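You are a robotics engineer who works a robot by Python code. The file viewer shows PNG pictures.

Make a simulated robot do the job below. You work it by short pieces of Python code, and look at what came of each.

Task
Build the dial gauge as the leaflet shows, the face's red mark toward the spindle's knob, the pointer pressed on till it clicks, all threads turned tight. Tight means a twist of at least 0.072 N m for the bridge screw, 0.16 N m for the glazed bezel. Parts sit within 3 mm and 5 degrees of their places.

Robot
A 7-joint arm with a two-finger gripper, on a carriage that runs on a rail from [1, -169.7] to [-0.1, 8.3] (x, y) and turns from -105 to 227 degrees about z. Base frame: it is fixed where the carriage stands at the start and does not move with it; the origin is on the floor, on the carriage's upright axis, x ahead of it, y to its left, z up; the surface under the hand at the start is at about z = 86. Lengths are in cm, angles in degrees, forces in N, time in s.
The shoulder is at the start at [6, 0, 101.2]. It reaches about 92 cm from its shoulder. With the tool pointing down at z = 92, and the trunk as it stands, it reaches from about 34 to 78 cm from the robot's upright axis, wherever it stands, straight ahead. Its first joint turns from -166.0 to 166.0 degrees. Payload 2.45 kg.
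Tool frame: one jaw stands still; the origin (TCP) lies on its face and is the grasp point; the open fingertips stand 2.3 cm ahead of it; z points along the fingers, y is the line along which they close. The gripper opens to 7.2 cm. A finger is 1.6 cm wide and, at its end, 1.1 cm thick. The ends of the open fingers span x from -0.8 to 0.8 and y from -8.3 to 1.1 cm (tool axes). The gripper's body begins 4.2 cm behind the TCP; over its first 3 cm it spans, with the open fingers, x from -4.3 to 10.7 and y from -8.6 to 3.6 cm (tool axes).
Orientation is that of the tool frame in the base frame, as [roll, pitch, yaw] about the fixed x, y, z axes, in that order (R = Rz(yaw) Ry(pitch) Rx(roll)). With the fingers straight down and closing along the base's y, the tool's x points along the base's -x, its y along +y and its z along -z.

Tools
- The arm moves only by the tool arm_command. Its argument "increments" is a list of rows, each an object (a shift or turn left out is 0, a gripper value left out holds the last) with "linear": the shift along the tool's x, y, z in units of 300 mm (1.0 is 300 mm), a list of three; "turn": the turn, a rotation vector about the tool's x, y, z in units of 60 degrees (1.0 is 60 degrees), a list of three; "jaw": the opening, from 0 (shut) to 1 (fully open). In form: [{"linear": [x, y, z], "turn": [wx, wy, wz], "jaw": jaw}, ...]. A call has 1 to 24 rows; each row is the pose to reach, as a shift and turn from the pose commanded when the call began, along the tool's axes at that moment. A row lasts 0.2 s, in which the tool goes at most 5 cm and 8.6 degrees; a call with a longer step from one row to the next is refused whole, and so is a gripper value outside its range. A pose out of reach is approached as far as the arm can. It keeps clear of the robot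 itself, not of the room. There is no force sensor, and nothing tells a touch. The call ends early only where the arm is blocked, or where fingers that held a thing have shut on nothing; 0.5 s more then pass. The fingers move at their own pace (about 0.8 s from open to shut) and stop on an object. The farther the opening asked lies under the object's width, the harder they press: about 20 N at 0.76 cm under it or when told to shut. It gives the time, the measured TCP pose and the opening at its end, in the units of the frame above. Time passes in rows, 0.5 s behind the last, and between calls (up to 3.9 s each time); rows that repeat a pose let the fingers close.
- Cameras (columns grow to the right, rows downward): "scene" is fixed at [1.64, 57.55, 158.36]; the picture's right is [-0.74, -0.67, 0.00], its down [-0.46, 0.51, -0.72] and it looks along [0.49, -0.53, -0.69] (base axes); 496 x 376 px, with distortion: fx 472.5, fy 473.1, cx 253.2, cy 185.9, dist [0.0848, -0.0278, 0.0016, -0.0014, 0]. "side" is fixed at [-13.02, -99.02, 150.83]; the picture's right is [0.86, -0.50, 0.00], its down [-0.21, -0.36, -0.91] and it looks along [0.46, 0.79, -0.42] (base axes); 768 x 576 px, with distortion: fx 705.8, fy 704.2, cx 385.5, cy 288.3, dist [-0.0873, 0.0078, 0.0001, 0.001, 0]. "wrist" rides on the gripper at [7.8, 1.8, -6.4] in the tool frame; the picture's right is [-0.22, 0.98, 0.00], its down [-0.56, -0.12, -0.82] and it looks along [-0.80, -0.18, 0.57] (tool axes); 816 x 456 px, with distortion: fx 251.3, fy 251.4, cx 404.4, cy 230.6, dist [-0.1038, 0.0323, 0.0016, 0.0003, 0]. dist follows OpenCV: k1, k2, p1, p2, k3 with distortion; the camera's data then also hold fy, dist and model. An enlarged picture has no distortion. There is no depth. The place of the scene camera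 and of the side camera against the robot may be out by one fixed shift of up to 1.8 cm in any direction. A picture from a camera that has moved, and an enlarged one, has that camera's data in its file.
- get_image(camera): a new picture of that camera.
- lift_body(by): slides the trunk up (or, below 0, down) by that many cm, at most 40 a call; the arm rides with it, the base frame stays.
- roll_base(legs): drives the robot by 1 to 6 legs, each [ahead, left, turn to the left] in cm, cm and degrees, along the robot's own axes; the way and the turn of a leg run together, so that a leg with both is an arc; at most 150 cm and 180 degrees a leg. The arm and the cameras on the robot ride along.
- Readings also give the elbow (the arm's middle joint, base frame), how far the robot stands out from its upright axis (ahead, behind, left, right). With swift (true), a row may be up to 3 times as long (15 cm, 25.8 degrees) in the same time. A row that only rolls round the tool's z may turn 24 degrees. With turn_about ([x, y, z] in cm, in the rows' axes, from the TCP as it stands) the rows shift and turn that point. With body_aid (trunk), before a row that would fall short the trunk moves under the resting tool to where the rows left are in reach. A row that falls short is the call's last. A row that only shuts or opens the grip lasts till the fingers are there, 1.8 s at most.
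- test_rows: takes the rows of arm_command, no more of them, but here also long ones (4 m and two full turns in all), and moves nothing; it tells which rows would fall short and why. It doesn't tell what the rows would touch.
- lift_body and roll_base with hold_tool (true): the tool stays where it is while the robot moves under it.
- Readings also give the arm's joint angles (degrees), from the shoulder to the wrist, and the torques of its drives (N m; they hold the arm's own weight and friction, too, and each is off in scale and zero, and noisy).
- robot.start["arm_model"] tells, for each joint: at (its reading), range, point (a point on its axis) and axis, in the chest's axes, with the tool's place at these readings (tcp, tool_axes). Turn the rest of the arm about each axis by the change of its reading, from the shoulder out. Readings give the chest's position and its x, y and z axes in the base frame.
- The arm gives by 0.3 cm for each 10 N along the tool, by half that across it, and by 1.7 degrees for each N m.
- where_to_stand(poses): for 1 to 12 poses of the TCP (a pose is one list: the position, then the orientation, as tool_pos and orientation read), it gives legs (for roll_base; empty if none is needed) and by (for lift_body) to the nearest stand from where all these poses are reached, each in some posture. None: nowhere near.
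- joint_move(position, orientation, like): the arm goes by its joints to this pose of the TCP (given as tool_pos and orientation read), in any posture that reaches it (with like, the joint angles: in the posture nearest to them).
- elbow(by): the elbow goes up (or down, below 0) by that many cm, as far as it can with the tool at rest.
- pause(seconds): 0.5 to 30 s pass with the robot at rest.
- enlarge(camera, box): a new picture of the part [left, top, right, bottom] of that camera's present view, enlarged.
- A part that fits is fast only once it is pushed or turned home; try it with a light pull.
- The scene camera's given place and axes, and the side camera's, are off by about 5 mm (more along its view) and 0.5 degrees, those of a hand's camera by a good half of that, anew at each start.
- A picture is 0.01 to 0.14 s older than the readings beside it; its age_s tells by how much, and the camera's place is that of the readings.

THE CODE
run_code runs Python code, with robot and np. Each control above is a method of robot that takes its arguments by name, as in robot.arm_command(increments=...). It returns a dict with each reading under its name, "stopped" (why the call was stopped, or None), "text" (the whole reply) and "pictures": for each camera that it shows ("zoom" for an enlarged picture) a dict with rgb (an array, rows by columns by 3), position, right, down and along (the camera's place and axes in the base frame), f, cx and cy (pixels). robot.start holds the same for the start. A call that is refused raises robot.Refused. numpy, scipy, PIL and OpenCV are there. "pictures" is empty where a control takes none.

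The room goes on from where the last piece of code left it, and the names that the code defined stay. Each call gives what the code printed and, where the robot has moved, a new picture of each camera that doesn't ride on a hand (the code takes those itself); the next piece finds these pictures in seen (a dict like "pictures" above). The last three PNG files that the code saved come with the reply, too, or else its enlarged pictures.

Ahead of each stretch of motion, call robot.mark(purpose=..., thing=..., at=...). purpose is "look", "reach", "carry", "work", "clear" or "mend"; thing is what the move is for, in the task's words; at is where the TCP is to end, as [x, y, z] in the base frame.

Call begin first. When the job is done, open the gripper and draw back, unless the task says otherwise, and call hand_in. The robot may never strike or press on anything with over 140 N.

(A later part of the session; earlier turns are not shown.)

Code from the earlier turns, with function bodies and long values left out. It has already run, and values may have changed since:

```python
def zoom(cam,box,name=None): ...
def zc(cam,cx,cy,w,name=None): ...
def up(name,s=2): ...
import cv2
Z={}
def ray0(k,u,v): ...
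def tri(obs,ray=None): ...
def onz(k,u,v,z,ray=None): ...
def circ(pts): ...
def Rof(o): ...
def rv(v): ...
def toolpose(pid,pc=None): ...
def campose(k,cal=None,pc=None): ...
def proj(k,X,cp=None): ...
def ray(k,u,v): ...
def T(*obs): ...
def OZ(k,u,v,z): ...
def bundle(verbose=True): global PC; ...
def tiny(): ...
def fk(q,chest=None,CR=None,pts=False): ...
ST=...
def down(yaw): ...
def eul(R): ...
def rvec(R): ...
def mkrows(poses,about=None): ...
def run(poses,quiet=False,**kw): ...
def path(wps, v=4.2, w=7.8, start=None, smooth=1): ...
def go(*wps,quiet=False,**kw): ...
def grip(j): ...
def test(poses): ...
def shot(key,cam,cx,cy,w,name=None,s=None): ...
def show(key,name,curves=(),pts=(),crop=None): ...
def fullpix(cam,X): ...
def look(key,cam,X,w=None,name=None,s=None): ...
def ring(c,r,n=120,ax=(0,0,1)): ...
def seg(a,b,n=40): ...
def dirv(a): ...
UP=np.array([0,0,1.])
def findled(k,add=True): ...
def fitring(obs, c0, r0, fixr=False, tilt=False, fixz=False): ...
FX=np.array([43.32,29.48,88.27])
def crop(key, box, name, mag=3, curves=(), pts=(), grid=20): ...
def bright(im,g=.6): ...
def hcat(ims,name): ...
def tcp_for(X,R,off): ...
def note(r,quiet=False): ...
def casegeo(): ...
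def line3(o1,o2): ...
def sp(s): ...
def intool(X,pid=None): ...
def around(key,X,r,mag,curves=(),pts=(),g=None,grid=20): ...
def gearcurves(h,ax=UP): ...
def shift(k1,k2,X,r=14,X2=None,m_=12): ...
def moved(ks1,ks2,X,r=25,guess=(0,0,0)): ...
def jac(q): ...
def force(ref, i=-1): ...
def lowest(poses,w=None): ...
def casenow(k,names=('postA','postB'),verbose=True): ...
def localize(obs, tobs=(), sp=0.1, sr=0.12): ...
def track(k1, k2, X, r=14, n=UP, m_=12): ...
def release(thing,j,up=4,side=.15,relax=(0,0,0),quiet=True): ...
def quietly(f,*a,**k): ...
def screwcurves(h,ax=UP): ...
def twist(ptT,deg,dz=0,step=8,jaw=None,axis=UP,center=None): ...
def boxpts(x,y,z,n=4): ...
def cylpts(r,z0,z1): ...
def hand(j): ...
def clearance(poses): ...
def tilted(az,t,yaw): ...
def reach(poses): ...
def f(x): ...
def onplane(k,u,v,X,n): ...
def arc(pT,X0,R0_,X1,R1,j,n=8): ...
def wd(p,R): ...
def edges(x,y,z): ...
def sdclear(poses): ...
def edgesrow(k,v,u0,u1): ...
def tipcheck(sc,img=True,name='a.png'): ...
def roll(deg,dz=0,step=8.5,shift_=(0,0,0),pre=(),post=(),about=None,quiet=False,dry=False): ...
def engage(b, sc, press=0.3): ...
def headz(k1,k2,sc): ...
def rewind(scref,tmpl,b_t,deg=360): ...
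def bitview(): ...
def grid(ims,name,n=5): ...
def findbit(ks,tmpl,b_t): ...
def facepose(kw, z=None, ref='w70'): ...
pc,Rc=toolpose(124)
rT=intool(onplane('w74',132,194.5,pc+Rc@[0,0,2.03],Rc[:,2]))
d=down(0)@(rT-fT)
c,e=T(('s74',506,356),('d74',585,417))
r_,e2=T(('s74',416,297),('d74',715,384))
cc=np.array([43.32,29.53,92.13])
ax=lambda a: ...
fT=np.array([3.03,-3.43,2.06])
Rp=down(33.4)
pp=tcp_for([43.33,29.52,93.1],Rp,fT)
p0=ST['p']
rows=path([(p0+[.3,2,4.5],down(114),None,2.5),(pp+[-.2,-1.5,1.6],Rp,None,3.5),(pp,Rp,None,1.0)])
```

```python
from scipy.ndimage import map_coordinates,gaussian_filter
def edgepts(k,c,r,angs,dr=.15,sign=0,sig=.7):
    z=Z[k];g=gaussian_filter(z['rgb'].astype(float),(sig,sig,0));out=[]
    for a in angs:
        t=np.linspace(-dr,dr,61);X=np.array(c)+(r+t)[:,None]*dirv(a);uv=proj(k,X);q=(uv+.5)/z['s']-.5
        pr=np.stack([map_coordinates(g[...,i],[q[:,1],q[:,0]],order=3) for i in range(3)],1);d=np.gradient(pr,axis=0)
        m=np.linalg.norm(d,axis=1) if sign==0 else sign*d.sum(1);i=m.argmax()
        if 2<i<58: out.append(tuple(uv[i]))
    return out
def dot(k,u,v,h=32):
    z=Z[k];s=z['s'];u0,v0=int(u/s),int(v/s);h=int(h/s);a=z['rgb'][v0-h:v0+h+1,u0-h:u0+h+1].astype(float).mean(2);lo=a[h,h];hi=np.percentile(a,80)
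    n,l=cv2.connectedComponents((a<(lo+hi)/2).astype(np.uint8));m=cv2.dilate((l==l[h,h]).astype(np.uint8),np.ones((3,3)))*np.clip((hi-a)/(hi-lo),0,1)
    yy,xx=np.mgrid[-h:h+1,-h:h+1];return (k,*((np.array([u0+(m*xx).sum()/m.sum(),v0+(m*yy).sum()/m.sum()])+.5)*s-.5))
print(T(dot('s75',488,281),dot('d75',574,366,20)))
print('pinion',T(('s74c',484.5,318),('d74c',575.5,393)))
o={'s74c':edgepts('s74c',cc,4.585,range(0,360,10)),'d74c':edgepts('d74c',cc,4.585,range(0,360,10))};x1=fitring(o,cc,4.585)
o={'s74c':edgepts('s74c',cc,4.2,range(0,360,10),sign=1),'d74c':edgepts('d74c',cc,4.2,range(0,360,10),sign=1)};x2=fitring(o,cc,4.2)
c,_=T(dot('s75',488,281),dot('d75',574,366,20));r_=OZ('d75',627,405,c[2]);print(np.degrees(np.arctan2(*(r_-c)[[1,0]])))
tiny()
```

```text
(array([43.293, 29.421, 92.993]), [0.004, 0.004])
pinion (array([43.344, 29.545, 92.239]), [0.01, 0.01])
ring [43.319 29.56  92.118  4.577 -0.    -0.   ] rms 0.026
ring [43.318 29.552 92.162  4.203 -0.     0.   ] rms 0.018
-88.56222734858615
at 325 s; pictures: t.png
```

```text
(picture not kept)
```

```python
r_=OZ('s75',273,457,c[2]);print('50 tick',np.degrees(np.arctan2(*(r_-c)[[1,0]])))
Xc=ST['p']+ST['R']@fT
R1=ST['R']@rv([0,-4,0])
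X1=Xc+[.03,.13,-.16-.15]
run(arc(fT,Xc,ST['R'],X1,R1,None,3))
shot('w76','wrist',330,150,280);print(facepose('w76'))
shot('w76f','wrist',300,130,480,'a.png')
look('s76','scene',FX+UP*2.5,82,'b.png');look('d76','side',FX+UP*3,128,'c.png')
g=np.array([43.32,29.55,92.68])
print(T(dot('s76',*proj('s76',g)),dot('d76',*proj('d76',g),20)))
```

```text
50 tick 90.4372320909237
[126] t=325.9 pos [43.8  33.97 95.06] err [-0.08 -0.13  0.  ] rot err [-0.4  0.   0.3] w 6.88 stop None
    q [-44.5  42.3   8.2  89.5 -23.6  52.8   9.6] tau [ -1.16 -21.48   2.22  -6.92  -0.31   0.14  -0.12] chest z 104.25
(array([422.5, 280. ]), array([ 3.042, -3.427,  2.06 ]))
(array([43.35 , 29.498, 92.738]), [0.003, 0.003])
at 326 s; pictures: scene, side, a.png, b.png, c.png
```

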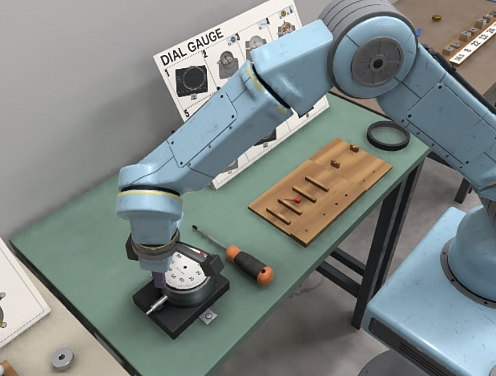

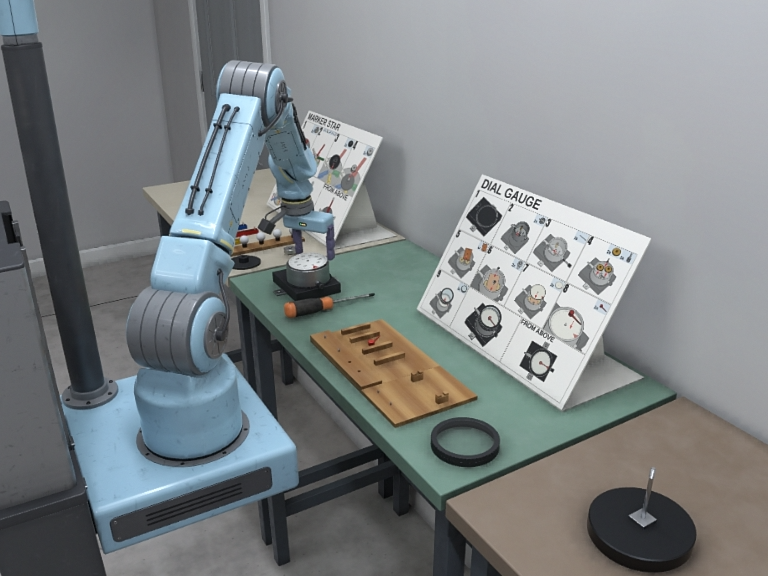

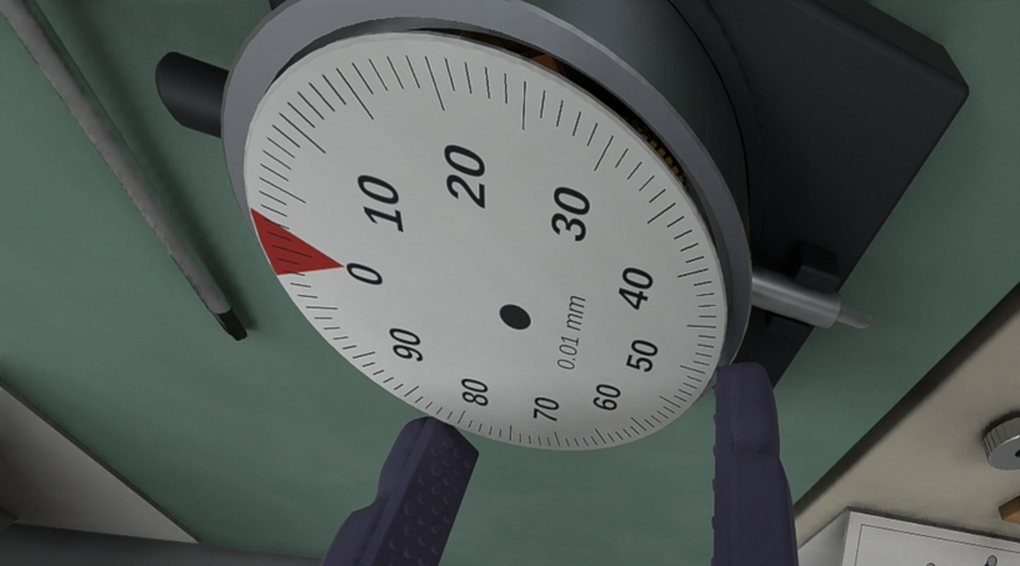

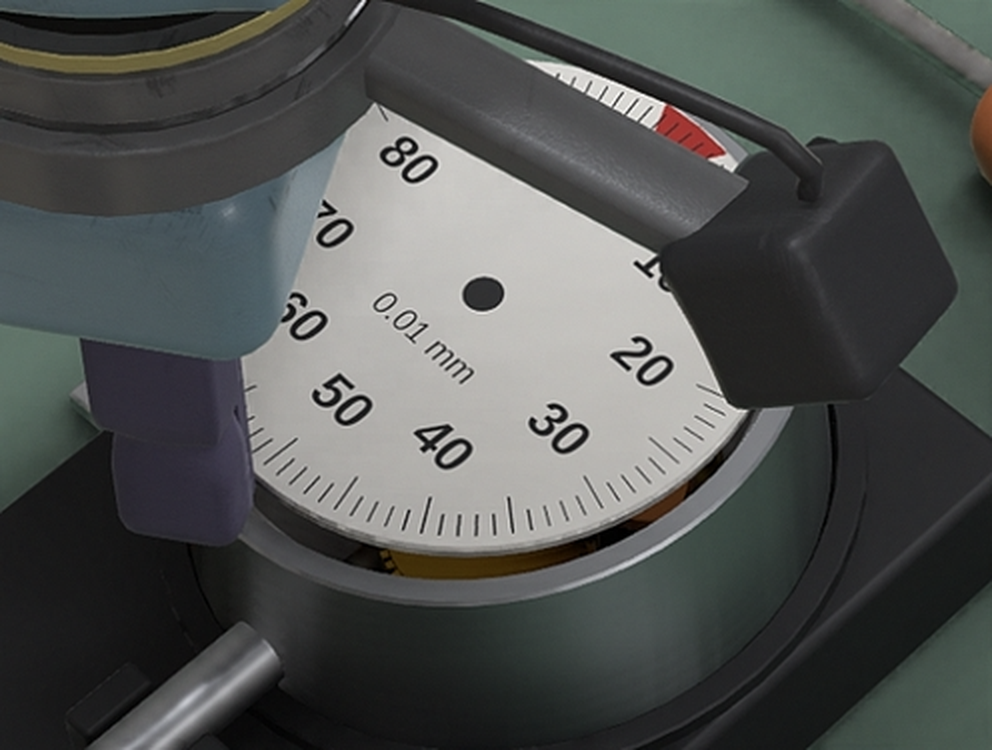

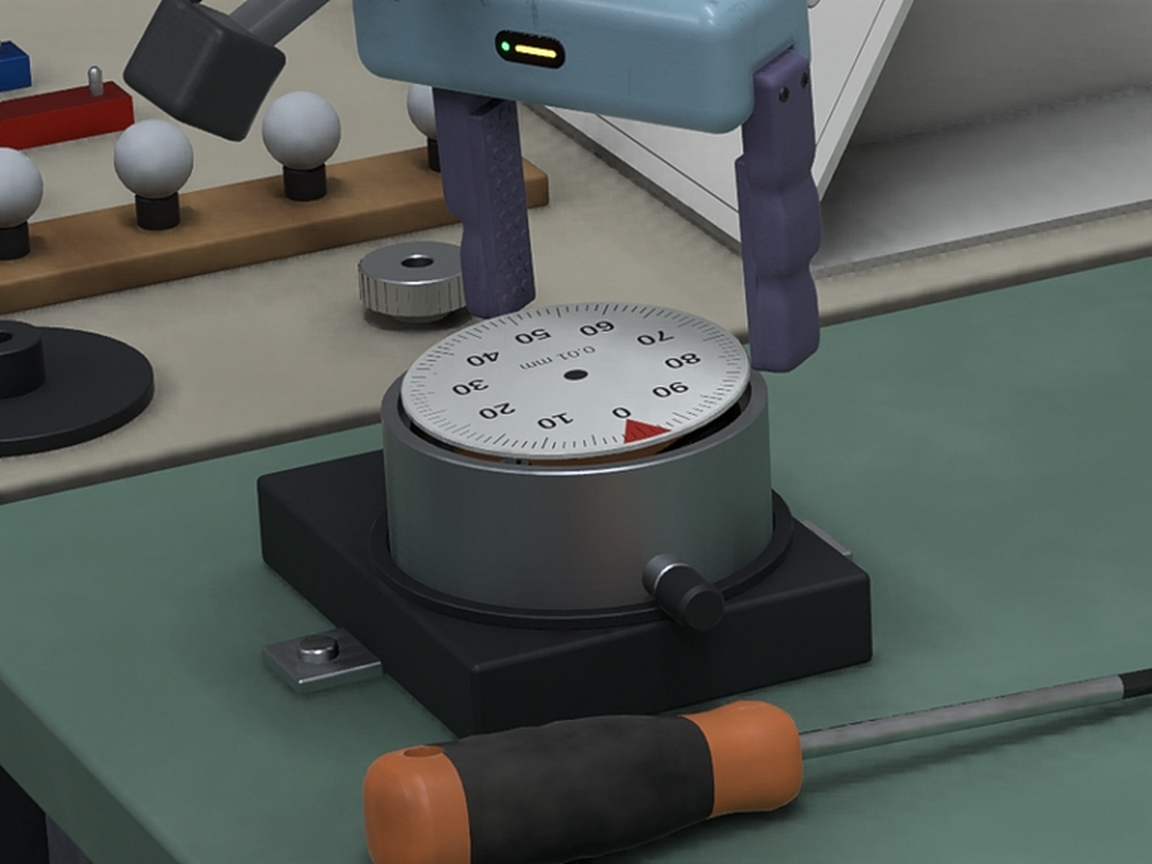

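```python
p=ST['p'];R=ST['R']
run([(p+[-.02,.07,-.08],R,None),(p+[-.02,.07,-.26],R,None),(p+[-.02,.07,-.45],R,None)])
shot('w77','wrist',330,150,280);print(facepose('w77'))
shot('w77f','wrist',300,130,480,'a.png')
look('s77','scene',FX+UP*2.5,82,'b.png');look('d77','side',FX+UP*3,128,'c.png')
g=np.array([43.32,29.55,92.28])
print(T(dot('s77',*proj('s77',g)),dot('d77',*proj('d77',g),20)))
```

```text
[127] t=326.7 pos [43.75 34.07 94.49] err [-0.11 -0.1  -0.12] rot err [-0.4  0.   0.3] w 6.85 stop None
    q [-44.7  42.8   8.1  89.4 -23.6  52.3   9.8] tau [ -1.16 -20.97   2.54  -6.09  -0.14   0.17  -0.11] chest z 104.25
(array([422.5, 280. ]), array([ 3.042, -3.427,  2.06 ]))
(array([43.359, 29.642, 92.287]), [0.005, 0.005])
at 327 s; pictures: scene, side, a.png, b.png, c.png
```

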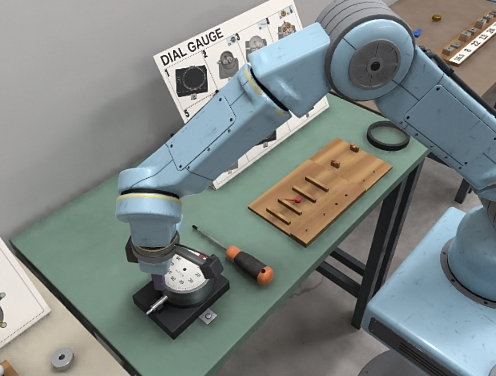

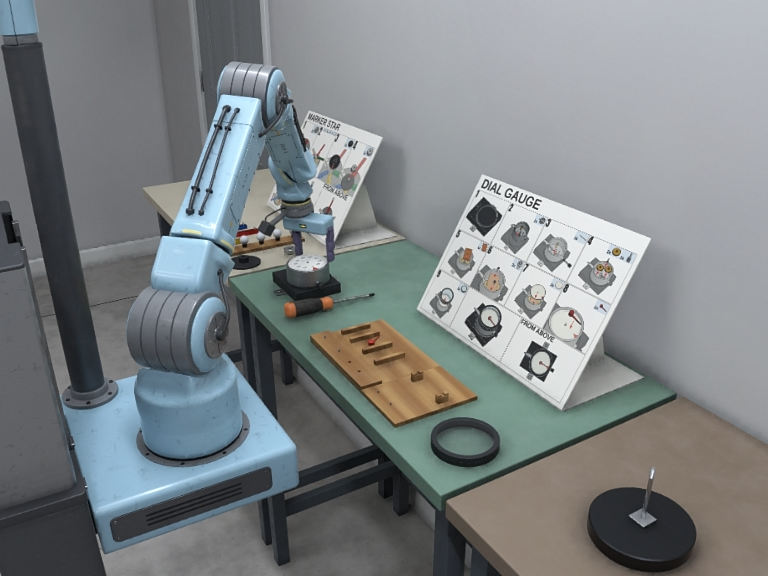

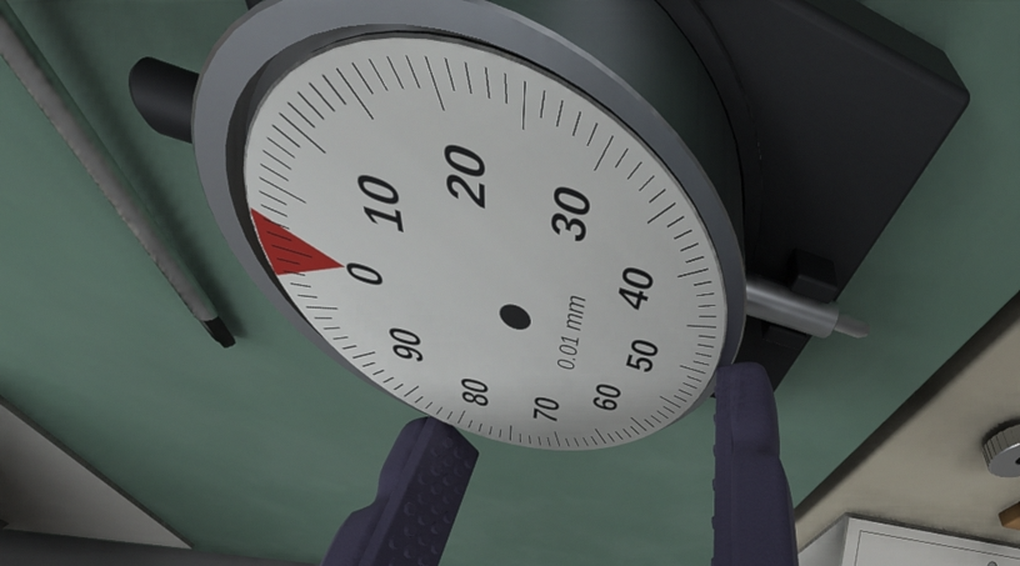

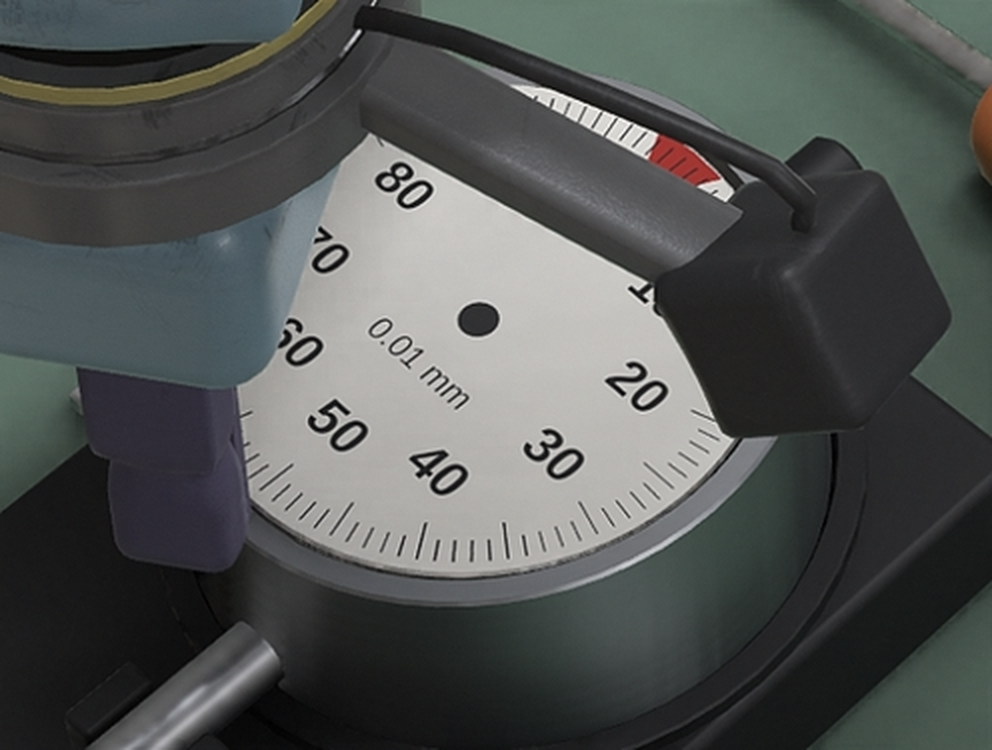

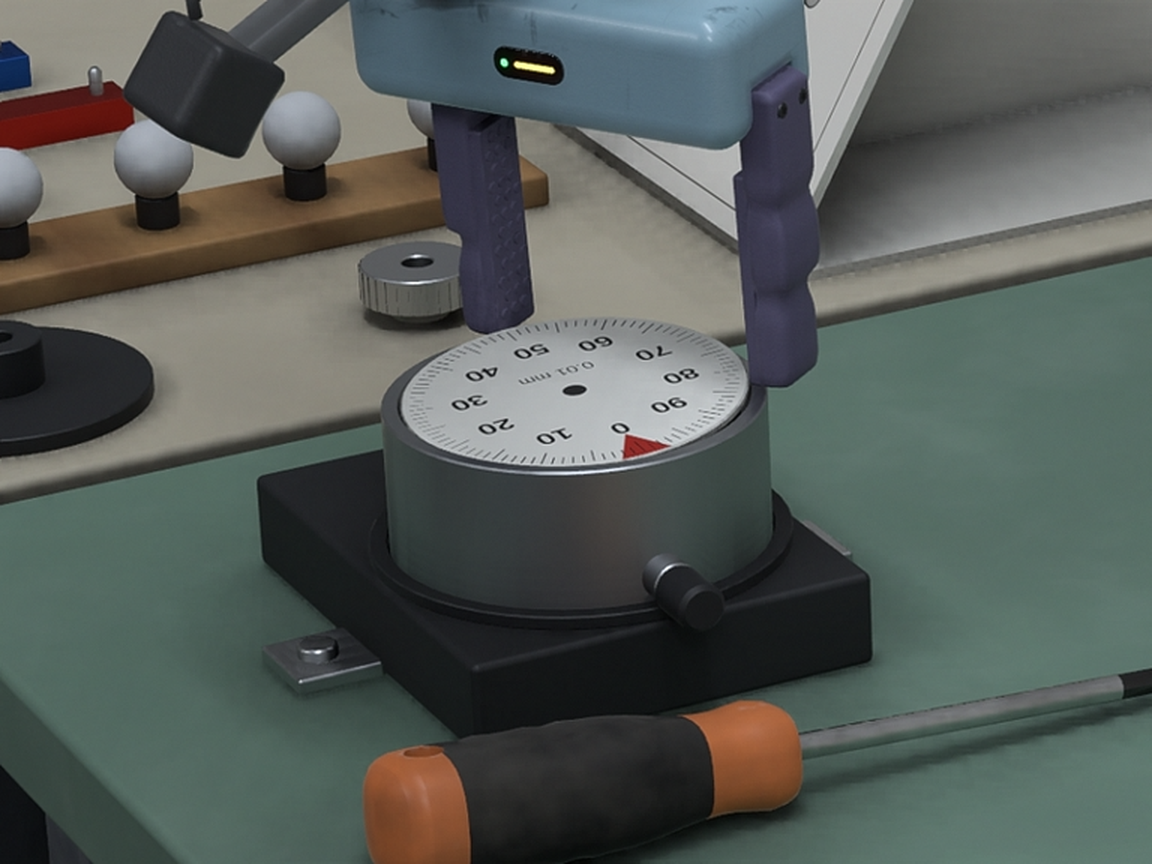

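```python
p=ST['p']+[-.03,-.04,-.02];R=ST['R']
run([(p,R,None),(p,R,None),(p,R,7.2),(p,R,7.2)])
shot('w78f','wrist',300,130,480,'a.png')
look('s78','scene',FX+UP*2.5,82,'b.png');look('d78','side',FX+UP*3,128,'c.png')
```

```text
[128] t=327.6 pos [43.74 34.06 94.48] err [-0.09 -0.07 -0.11] rot err [-0.2  0.1  0.2] w 7.21 stop None
    q [-44.7  42.8   8.2  89.5 -23.6  52.2   9.9] tau [ -0.81 -19.8    2.51  -5.85  -0.15   0.22  -0.14] chest z 104.25
at 328 s; pictures: scene, side, a.png, b.png, c.png
```

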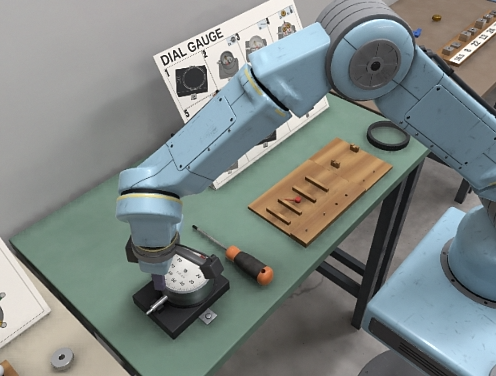

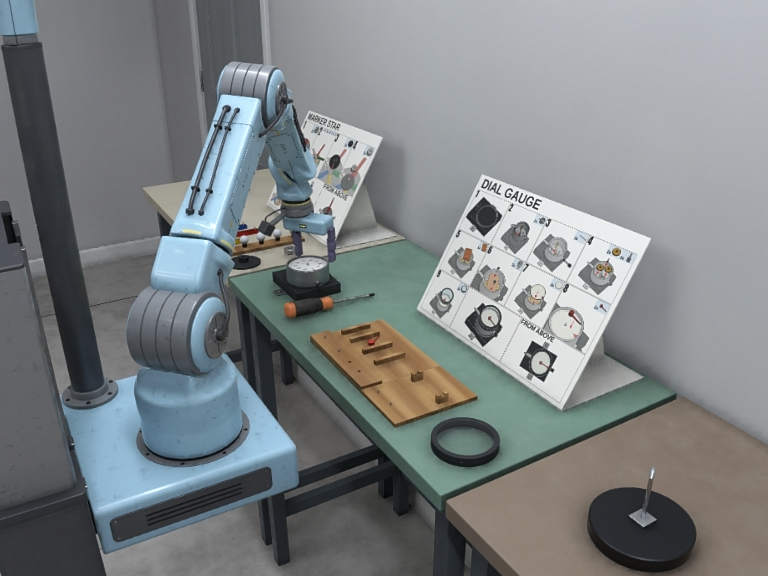

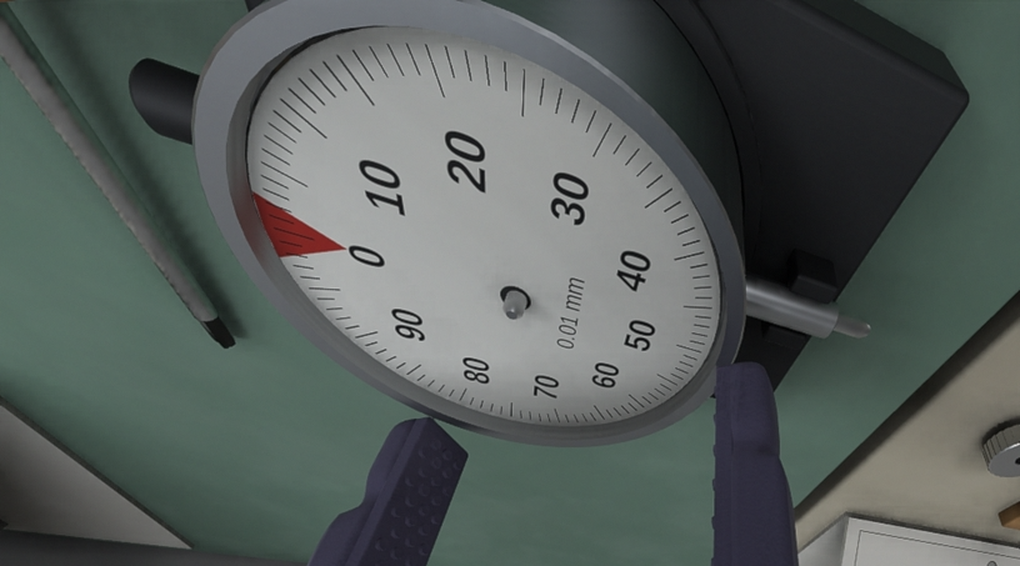

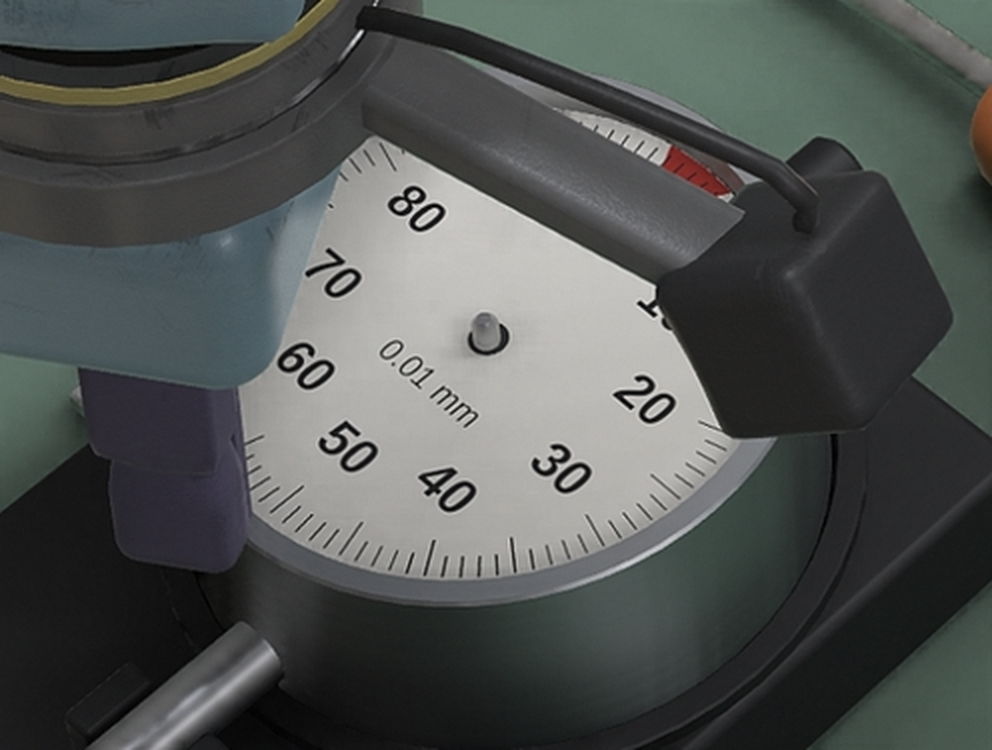

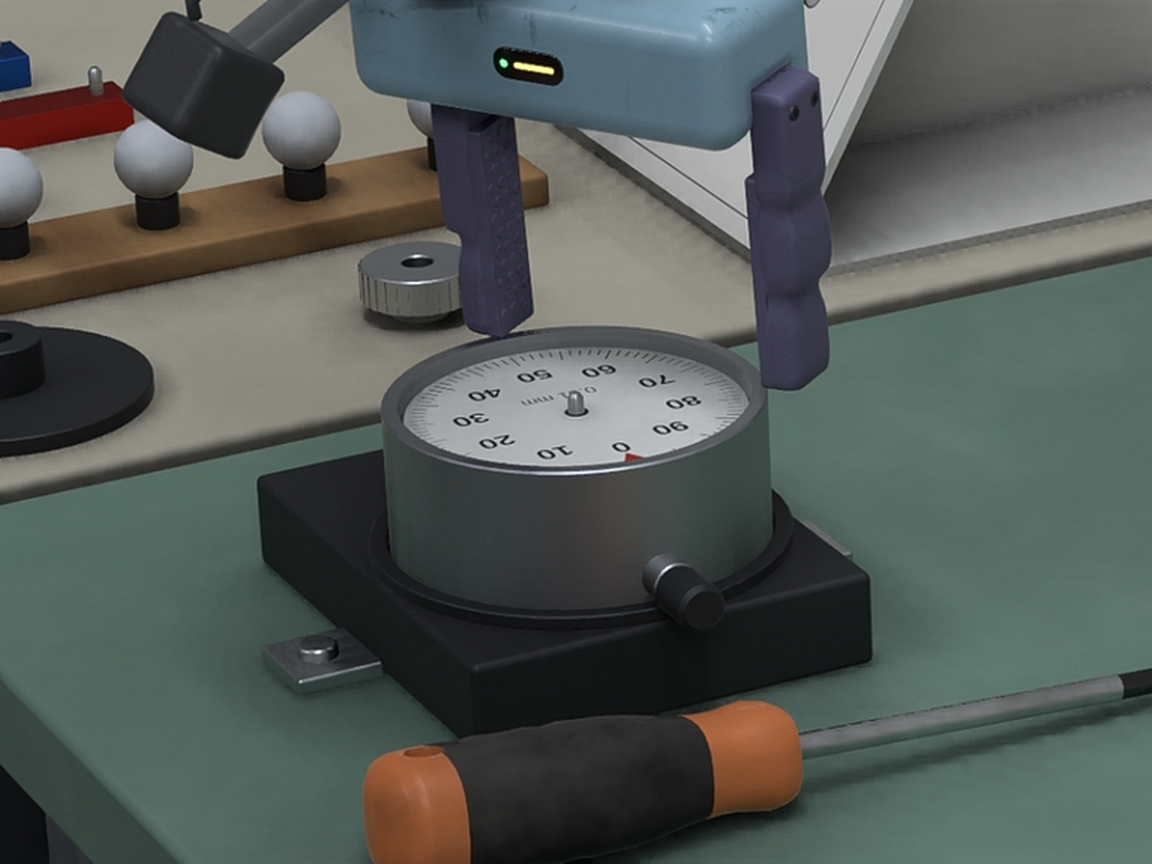

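```python
P={}
for n,a,b in [('80',(416,209),(683,402)),('70',(333,275),(654,382)),('60',(305,366),(599,371)),('50',(348,446),(535,377)),('40',(447,489),(484,395)),('30',(562,469),(470,420)),('20',(644,400),(496,442)),('c',(488,338),(576,411))]:
    P[n],e=T(('s78',*a),('d78',*b));print(n,P[n],e)
for n in ['80','70','60','50','40','30','20']:
    d=P[n]-P['c'];print(n,(np.degrees(np.arctan2(d[1],d[0]))+3.6*int(n))%360)
look('sp','scene',[43.3,1,87.3],60,'a.png');look('dp','side',[43.3,1,87.3],90,'b.png')
shot('dl','side',530,325,190,'c.png')
```

```text
80 [45.771 28.731 91.785] [0.007, 0.007]
70 [45.755 30.289 91.766] [0.013, 0.013]
60 [44.876 31.573 91.769] [0.006, 0.006]
50 [43.407 32.053 91.758] [0.007, 0.007]
40 [41.867 31.612 91.767] [0.002, 0.002]
30 [40.94  30.338 91.774] [0.0, 0.0]
20 [40.937 28.803 91.772] [0.006, 0.006]
c [43.336 29.546 91.777] [0.007, 0.007]
80 269.49437190966114
70 269.0514580216971
60 268.77094832034743
50 268.36680581048654
40 269.4236498658306
30 269.71619258997174
20 269.2223930218786
at 328 s; pictures: a.png, b.png, c.png
```

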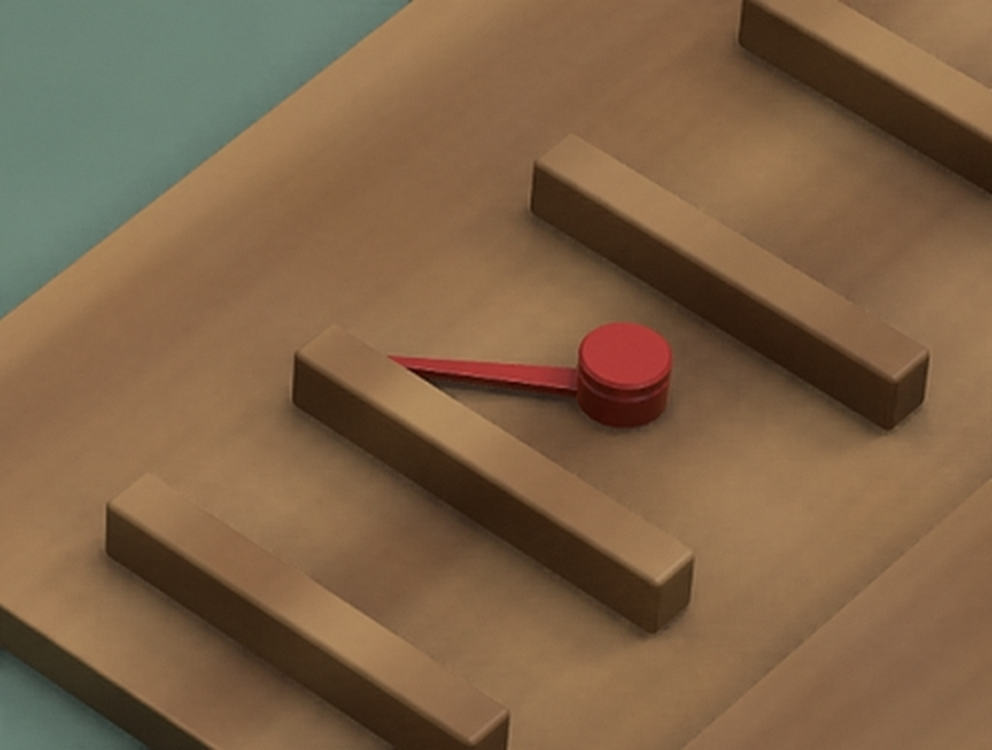

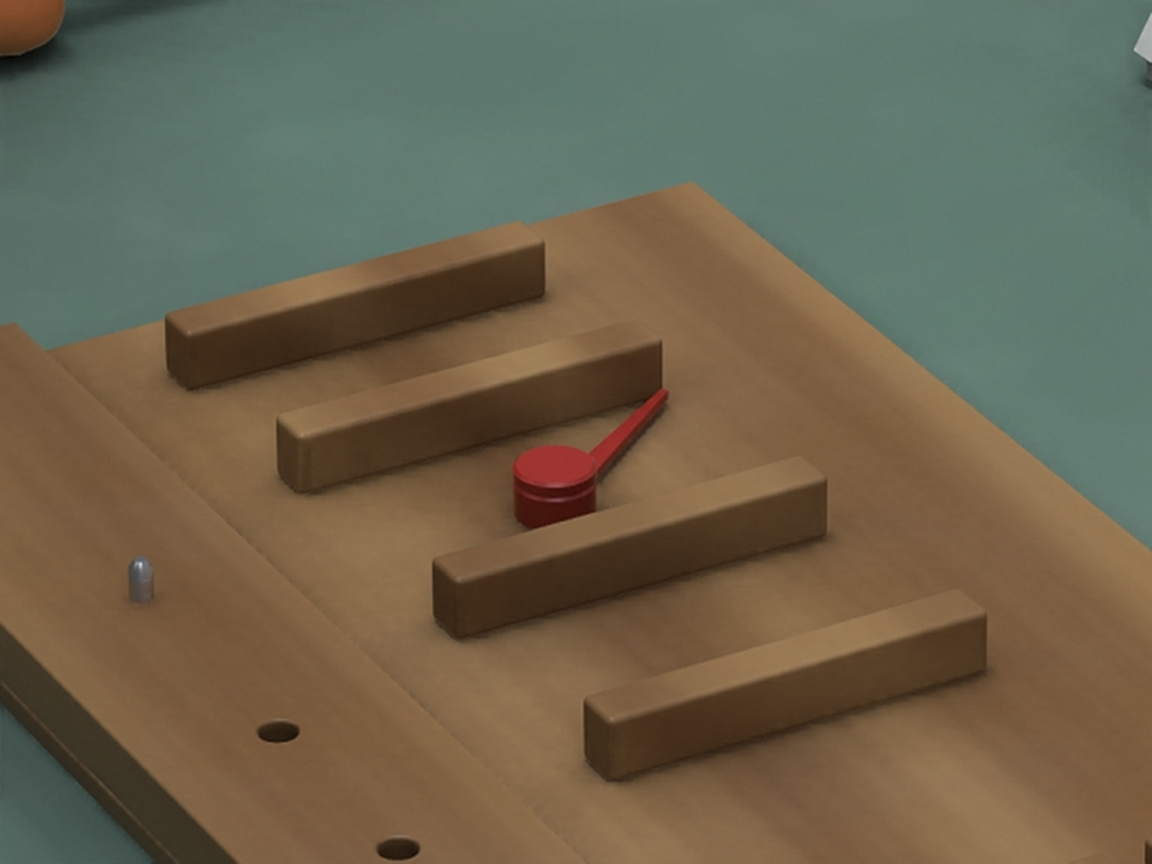

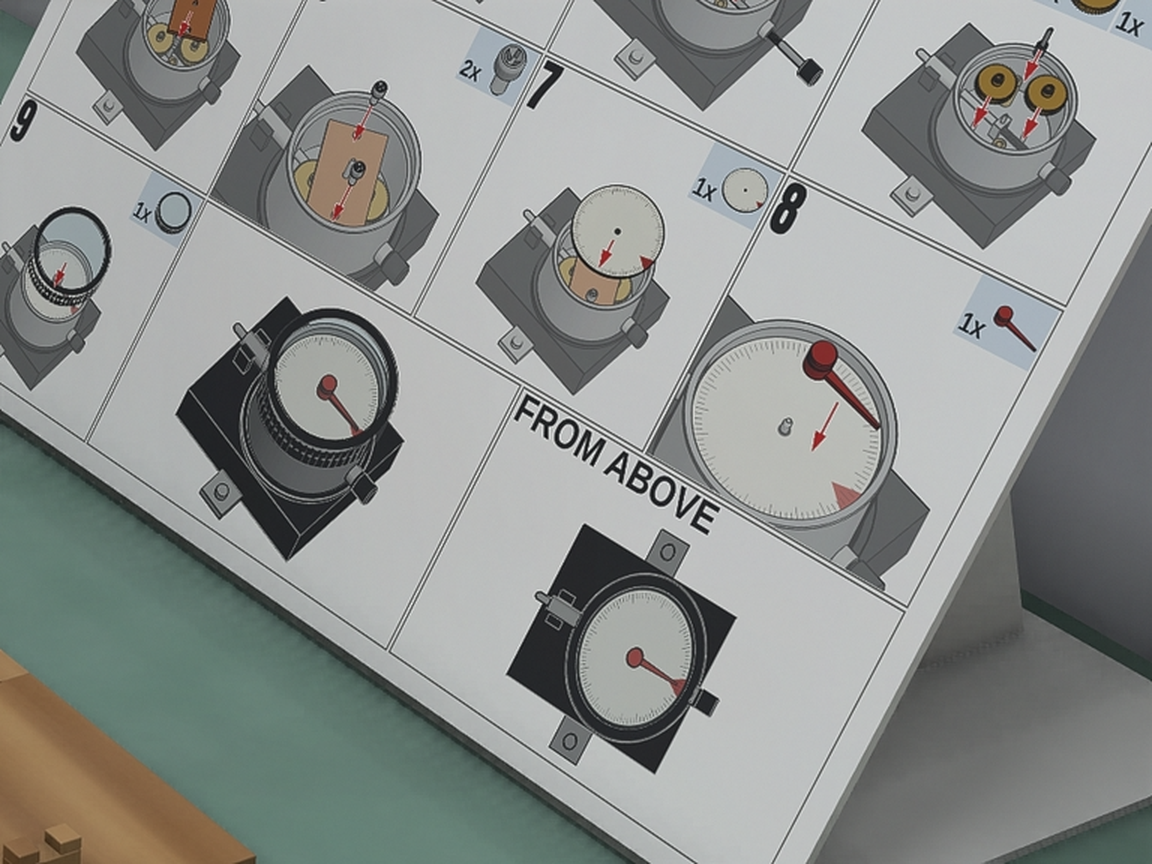

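```python
hb,e=T(('sp',625,355.5),('dp',555,465));print(hb,e)
for z in (86.9,87.0,87.1):
    a=OZ('dp',666,391,z);b=OZ('sp',400,361,z);b2=OZ('sp',570,378,z)
    print(z,a,np.degrees(np.arctan2(*(a-hb)[[1,0]])),np.linalg.norm((a-hb)[:2]),np.degrees(np.arctan2(*(b-hb)[[1,0]])),np.degrees(np.arctan2(*(b-b2)[[1,0]])))
cv=[ring(hb,.6,60),ring([hb[0],hb[1],86.8],.6,60)]
hcat([around('sp',hb-UP*.3,70,4,cv,g=.7),around('dp',hb-UP*.3,70,4,cv,g=.7)],'a.png')
look('sb','scene',[39.9,-32.5,87],60);look('db','side',[39.9,-32.5,87],100)
bright(show('sb',None),.6).save('b.png');bright(show('db',None),.6).save('c.png')
```

```text
[42.205 -0.156 87.557] [0.018, 0.018]
86.9 [45.295  2.016 86.9  ] 35.11377023542597 3.776842185194688 31.426282405142405 34.038081536133454
87.0 [45.203  1.856 87.   ] 33.87418142112985 3.610997963668874 33.40684899367959 34.038081536133525
87.1 [45.112  1.697 87.1  ] 32.51595795032438 3.447006095467592 35.39592673428838 34.038081536133376
at 328 s; pictures: a.png, b.png, c.png
```

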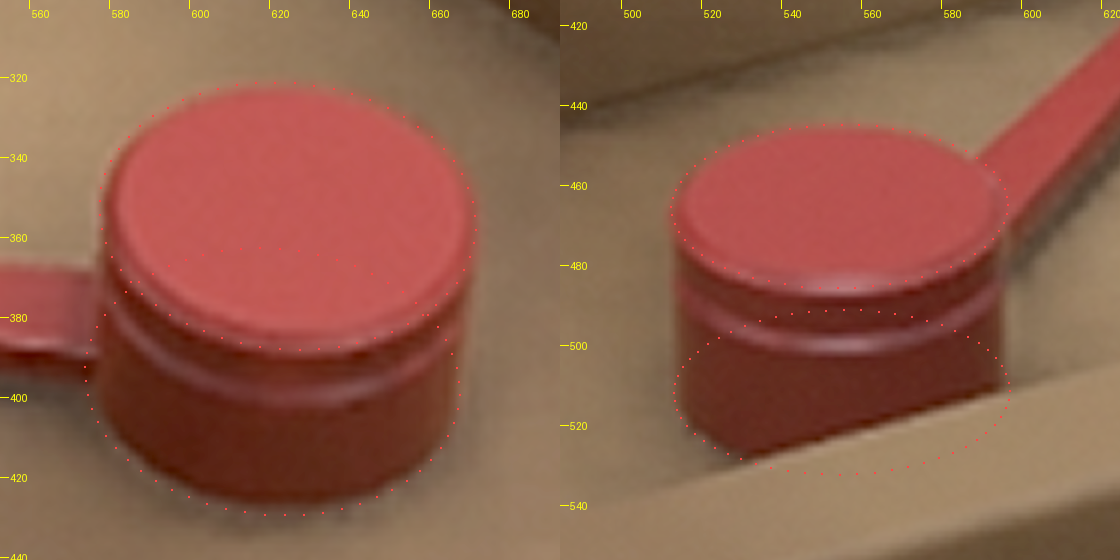

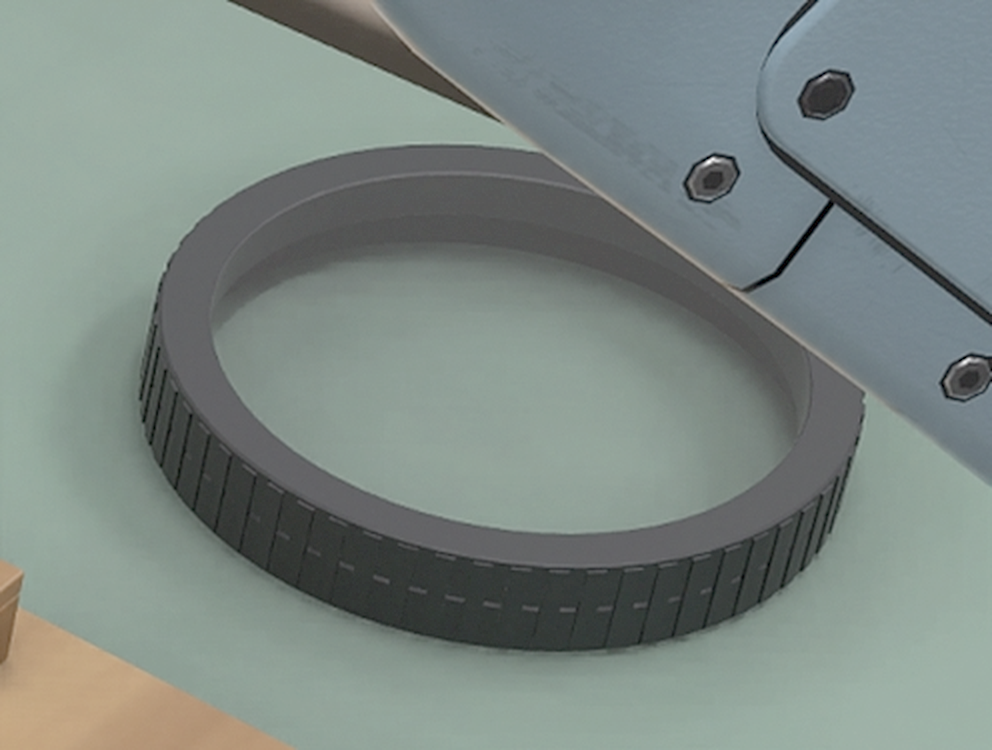

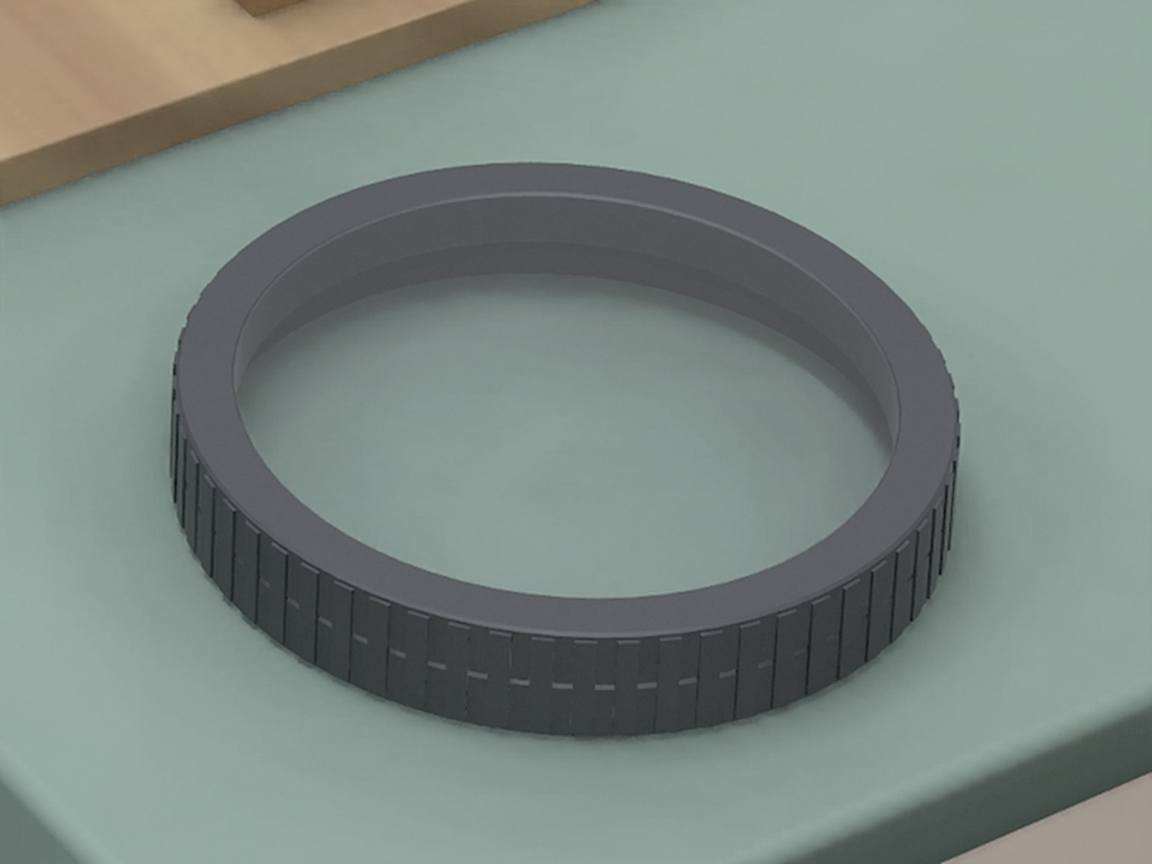

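```python
for uv in [(533,163),(893,378),(332,324),(693,553)]: print(OZ('sp',*uv,87.8))
print(T(('sp',929,350),('dp',457,578)),T(('sp',693,553),('dp',301,433)))
# finger profile from the side picture d78 (moving finger, +x face)
p,R=toolpose(128)
for uv in [(762,386),(785,389),(807,388),(828,366),(793,330),(829,335)]:
    print(uv,intool(onplane('d78',*uv,p+R@[.78,0,0],R[:,0]),128))
crop('d78',(730,230,850,400),'a.png',5,[seg(p+R@[.78,-7.21,2.3],p+R@[.78,-7.21,0]),seg(p+R@[.78,-8.31,2.3],p+R@[.78,-8.31,0]),seg(p+R@[-.78,-8.31,2.3],p+R@[-.78,-8.31,0]),seg(p+R@[-.78,-8.61,2.3],p+R@[-.78,-8.61,0])])
```

```text
[45.136 -1.925 87.8  ]
[39.273 -1.912 87.8  ]
[45.181  2.119 87.8  ]
[39.281  2.199 87.8  ]
(array([39.257, -2.641, 87.786]), [0.014, 0.014]) (array([39.329,  2.162, 87.773]), [0.03, 0.03])
(762, 386) [ 0.78  -7.412  2.137]
(785, 389) [ 0.78  -8.049  2.099]
(807, 388) [ 0.78  -8.664  1.96 ]
(828, 366) [ 0.78  -9.291  1.264]
(793, 330) [ 0.78  -8.396  0.48 ]
(829, 335) [ 0.78  -9.381  0.434]
at 328 s; pictures: a.png
```

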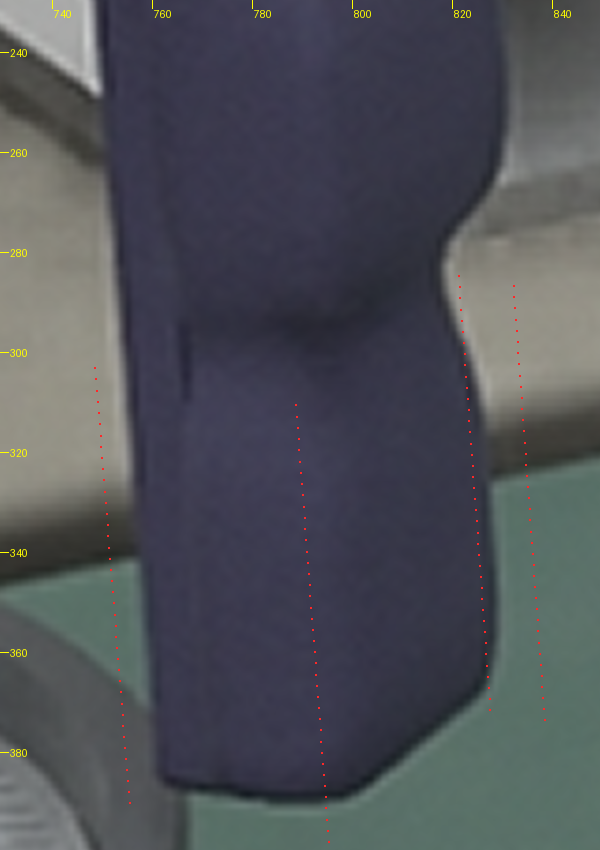

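```python
p0=ST['p'];Rg=down(70)
pg=tcp_for([hb[0],hb[1],87.12],Rg,[0,-.58-.2,2.3]);print(pg)
rows=path([(p0+[0,0,3],None,None,2),(pg+[0,1.5,6.5],Rg,1.8),(pg+UP*1.0,Rg,1.8,2.2)])
clearance(rows)
if reach(rows):
    robot.mark(purpose='reach',thing='pointer',at=pg.tolist());run(rows)
look('w79','wrist',hb,200,'a.png');look('s79','scene',[43.3,1,87.3],60,'b.png');look('d79','side',[43.3,1,88.8],128,'c.png')
```

```text
[41.472  0.11  89.42 ]
clearance {('fing', 'case'): 1.21, ('fing', 'tray88.4'): -0.28, ('fing', 'table'): 2.09}
13 every row is in reach
[129] t=330.6 pos [41.49  0.06 90.44] err [ 0.02 -0.05  0.02] rot err [ 0.2  0.2 -0.1] w 1.79 stop None
    q [ -4.   29.3  14.4 132.7 -26.   23.3 -40.3] tau [ -1.21 -14.7    2.43  -3.73  -0.22   0.15  -0.08] chest z 104.25
at 331 s; pictures: scene, side, a.png, b.png, c.png
```

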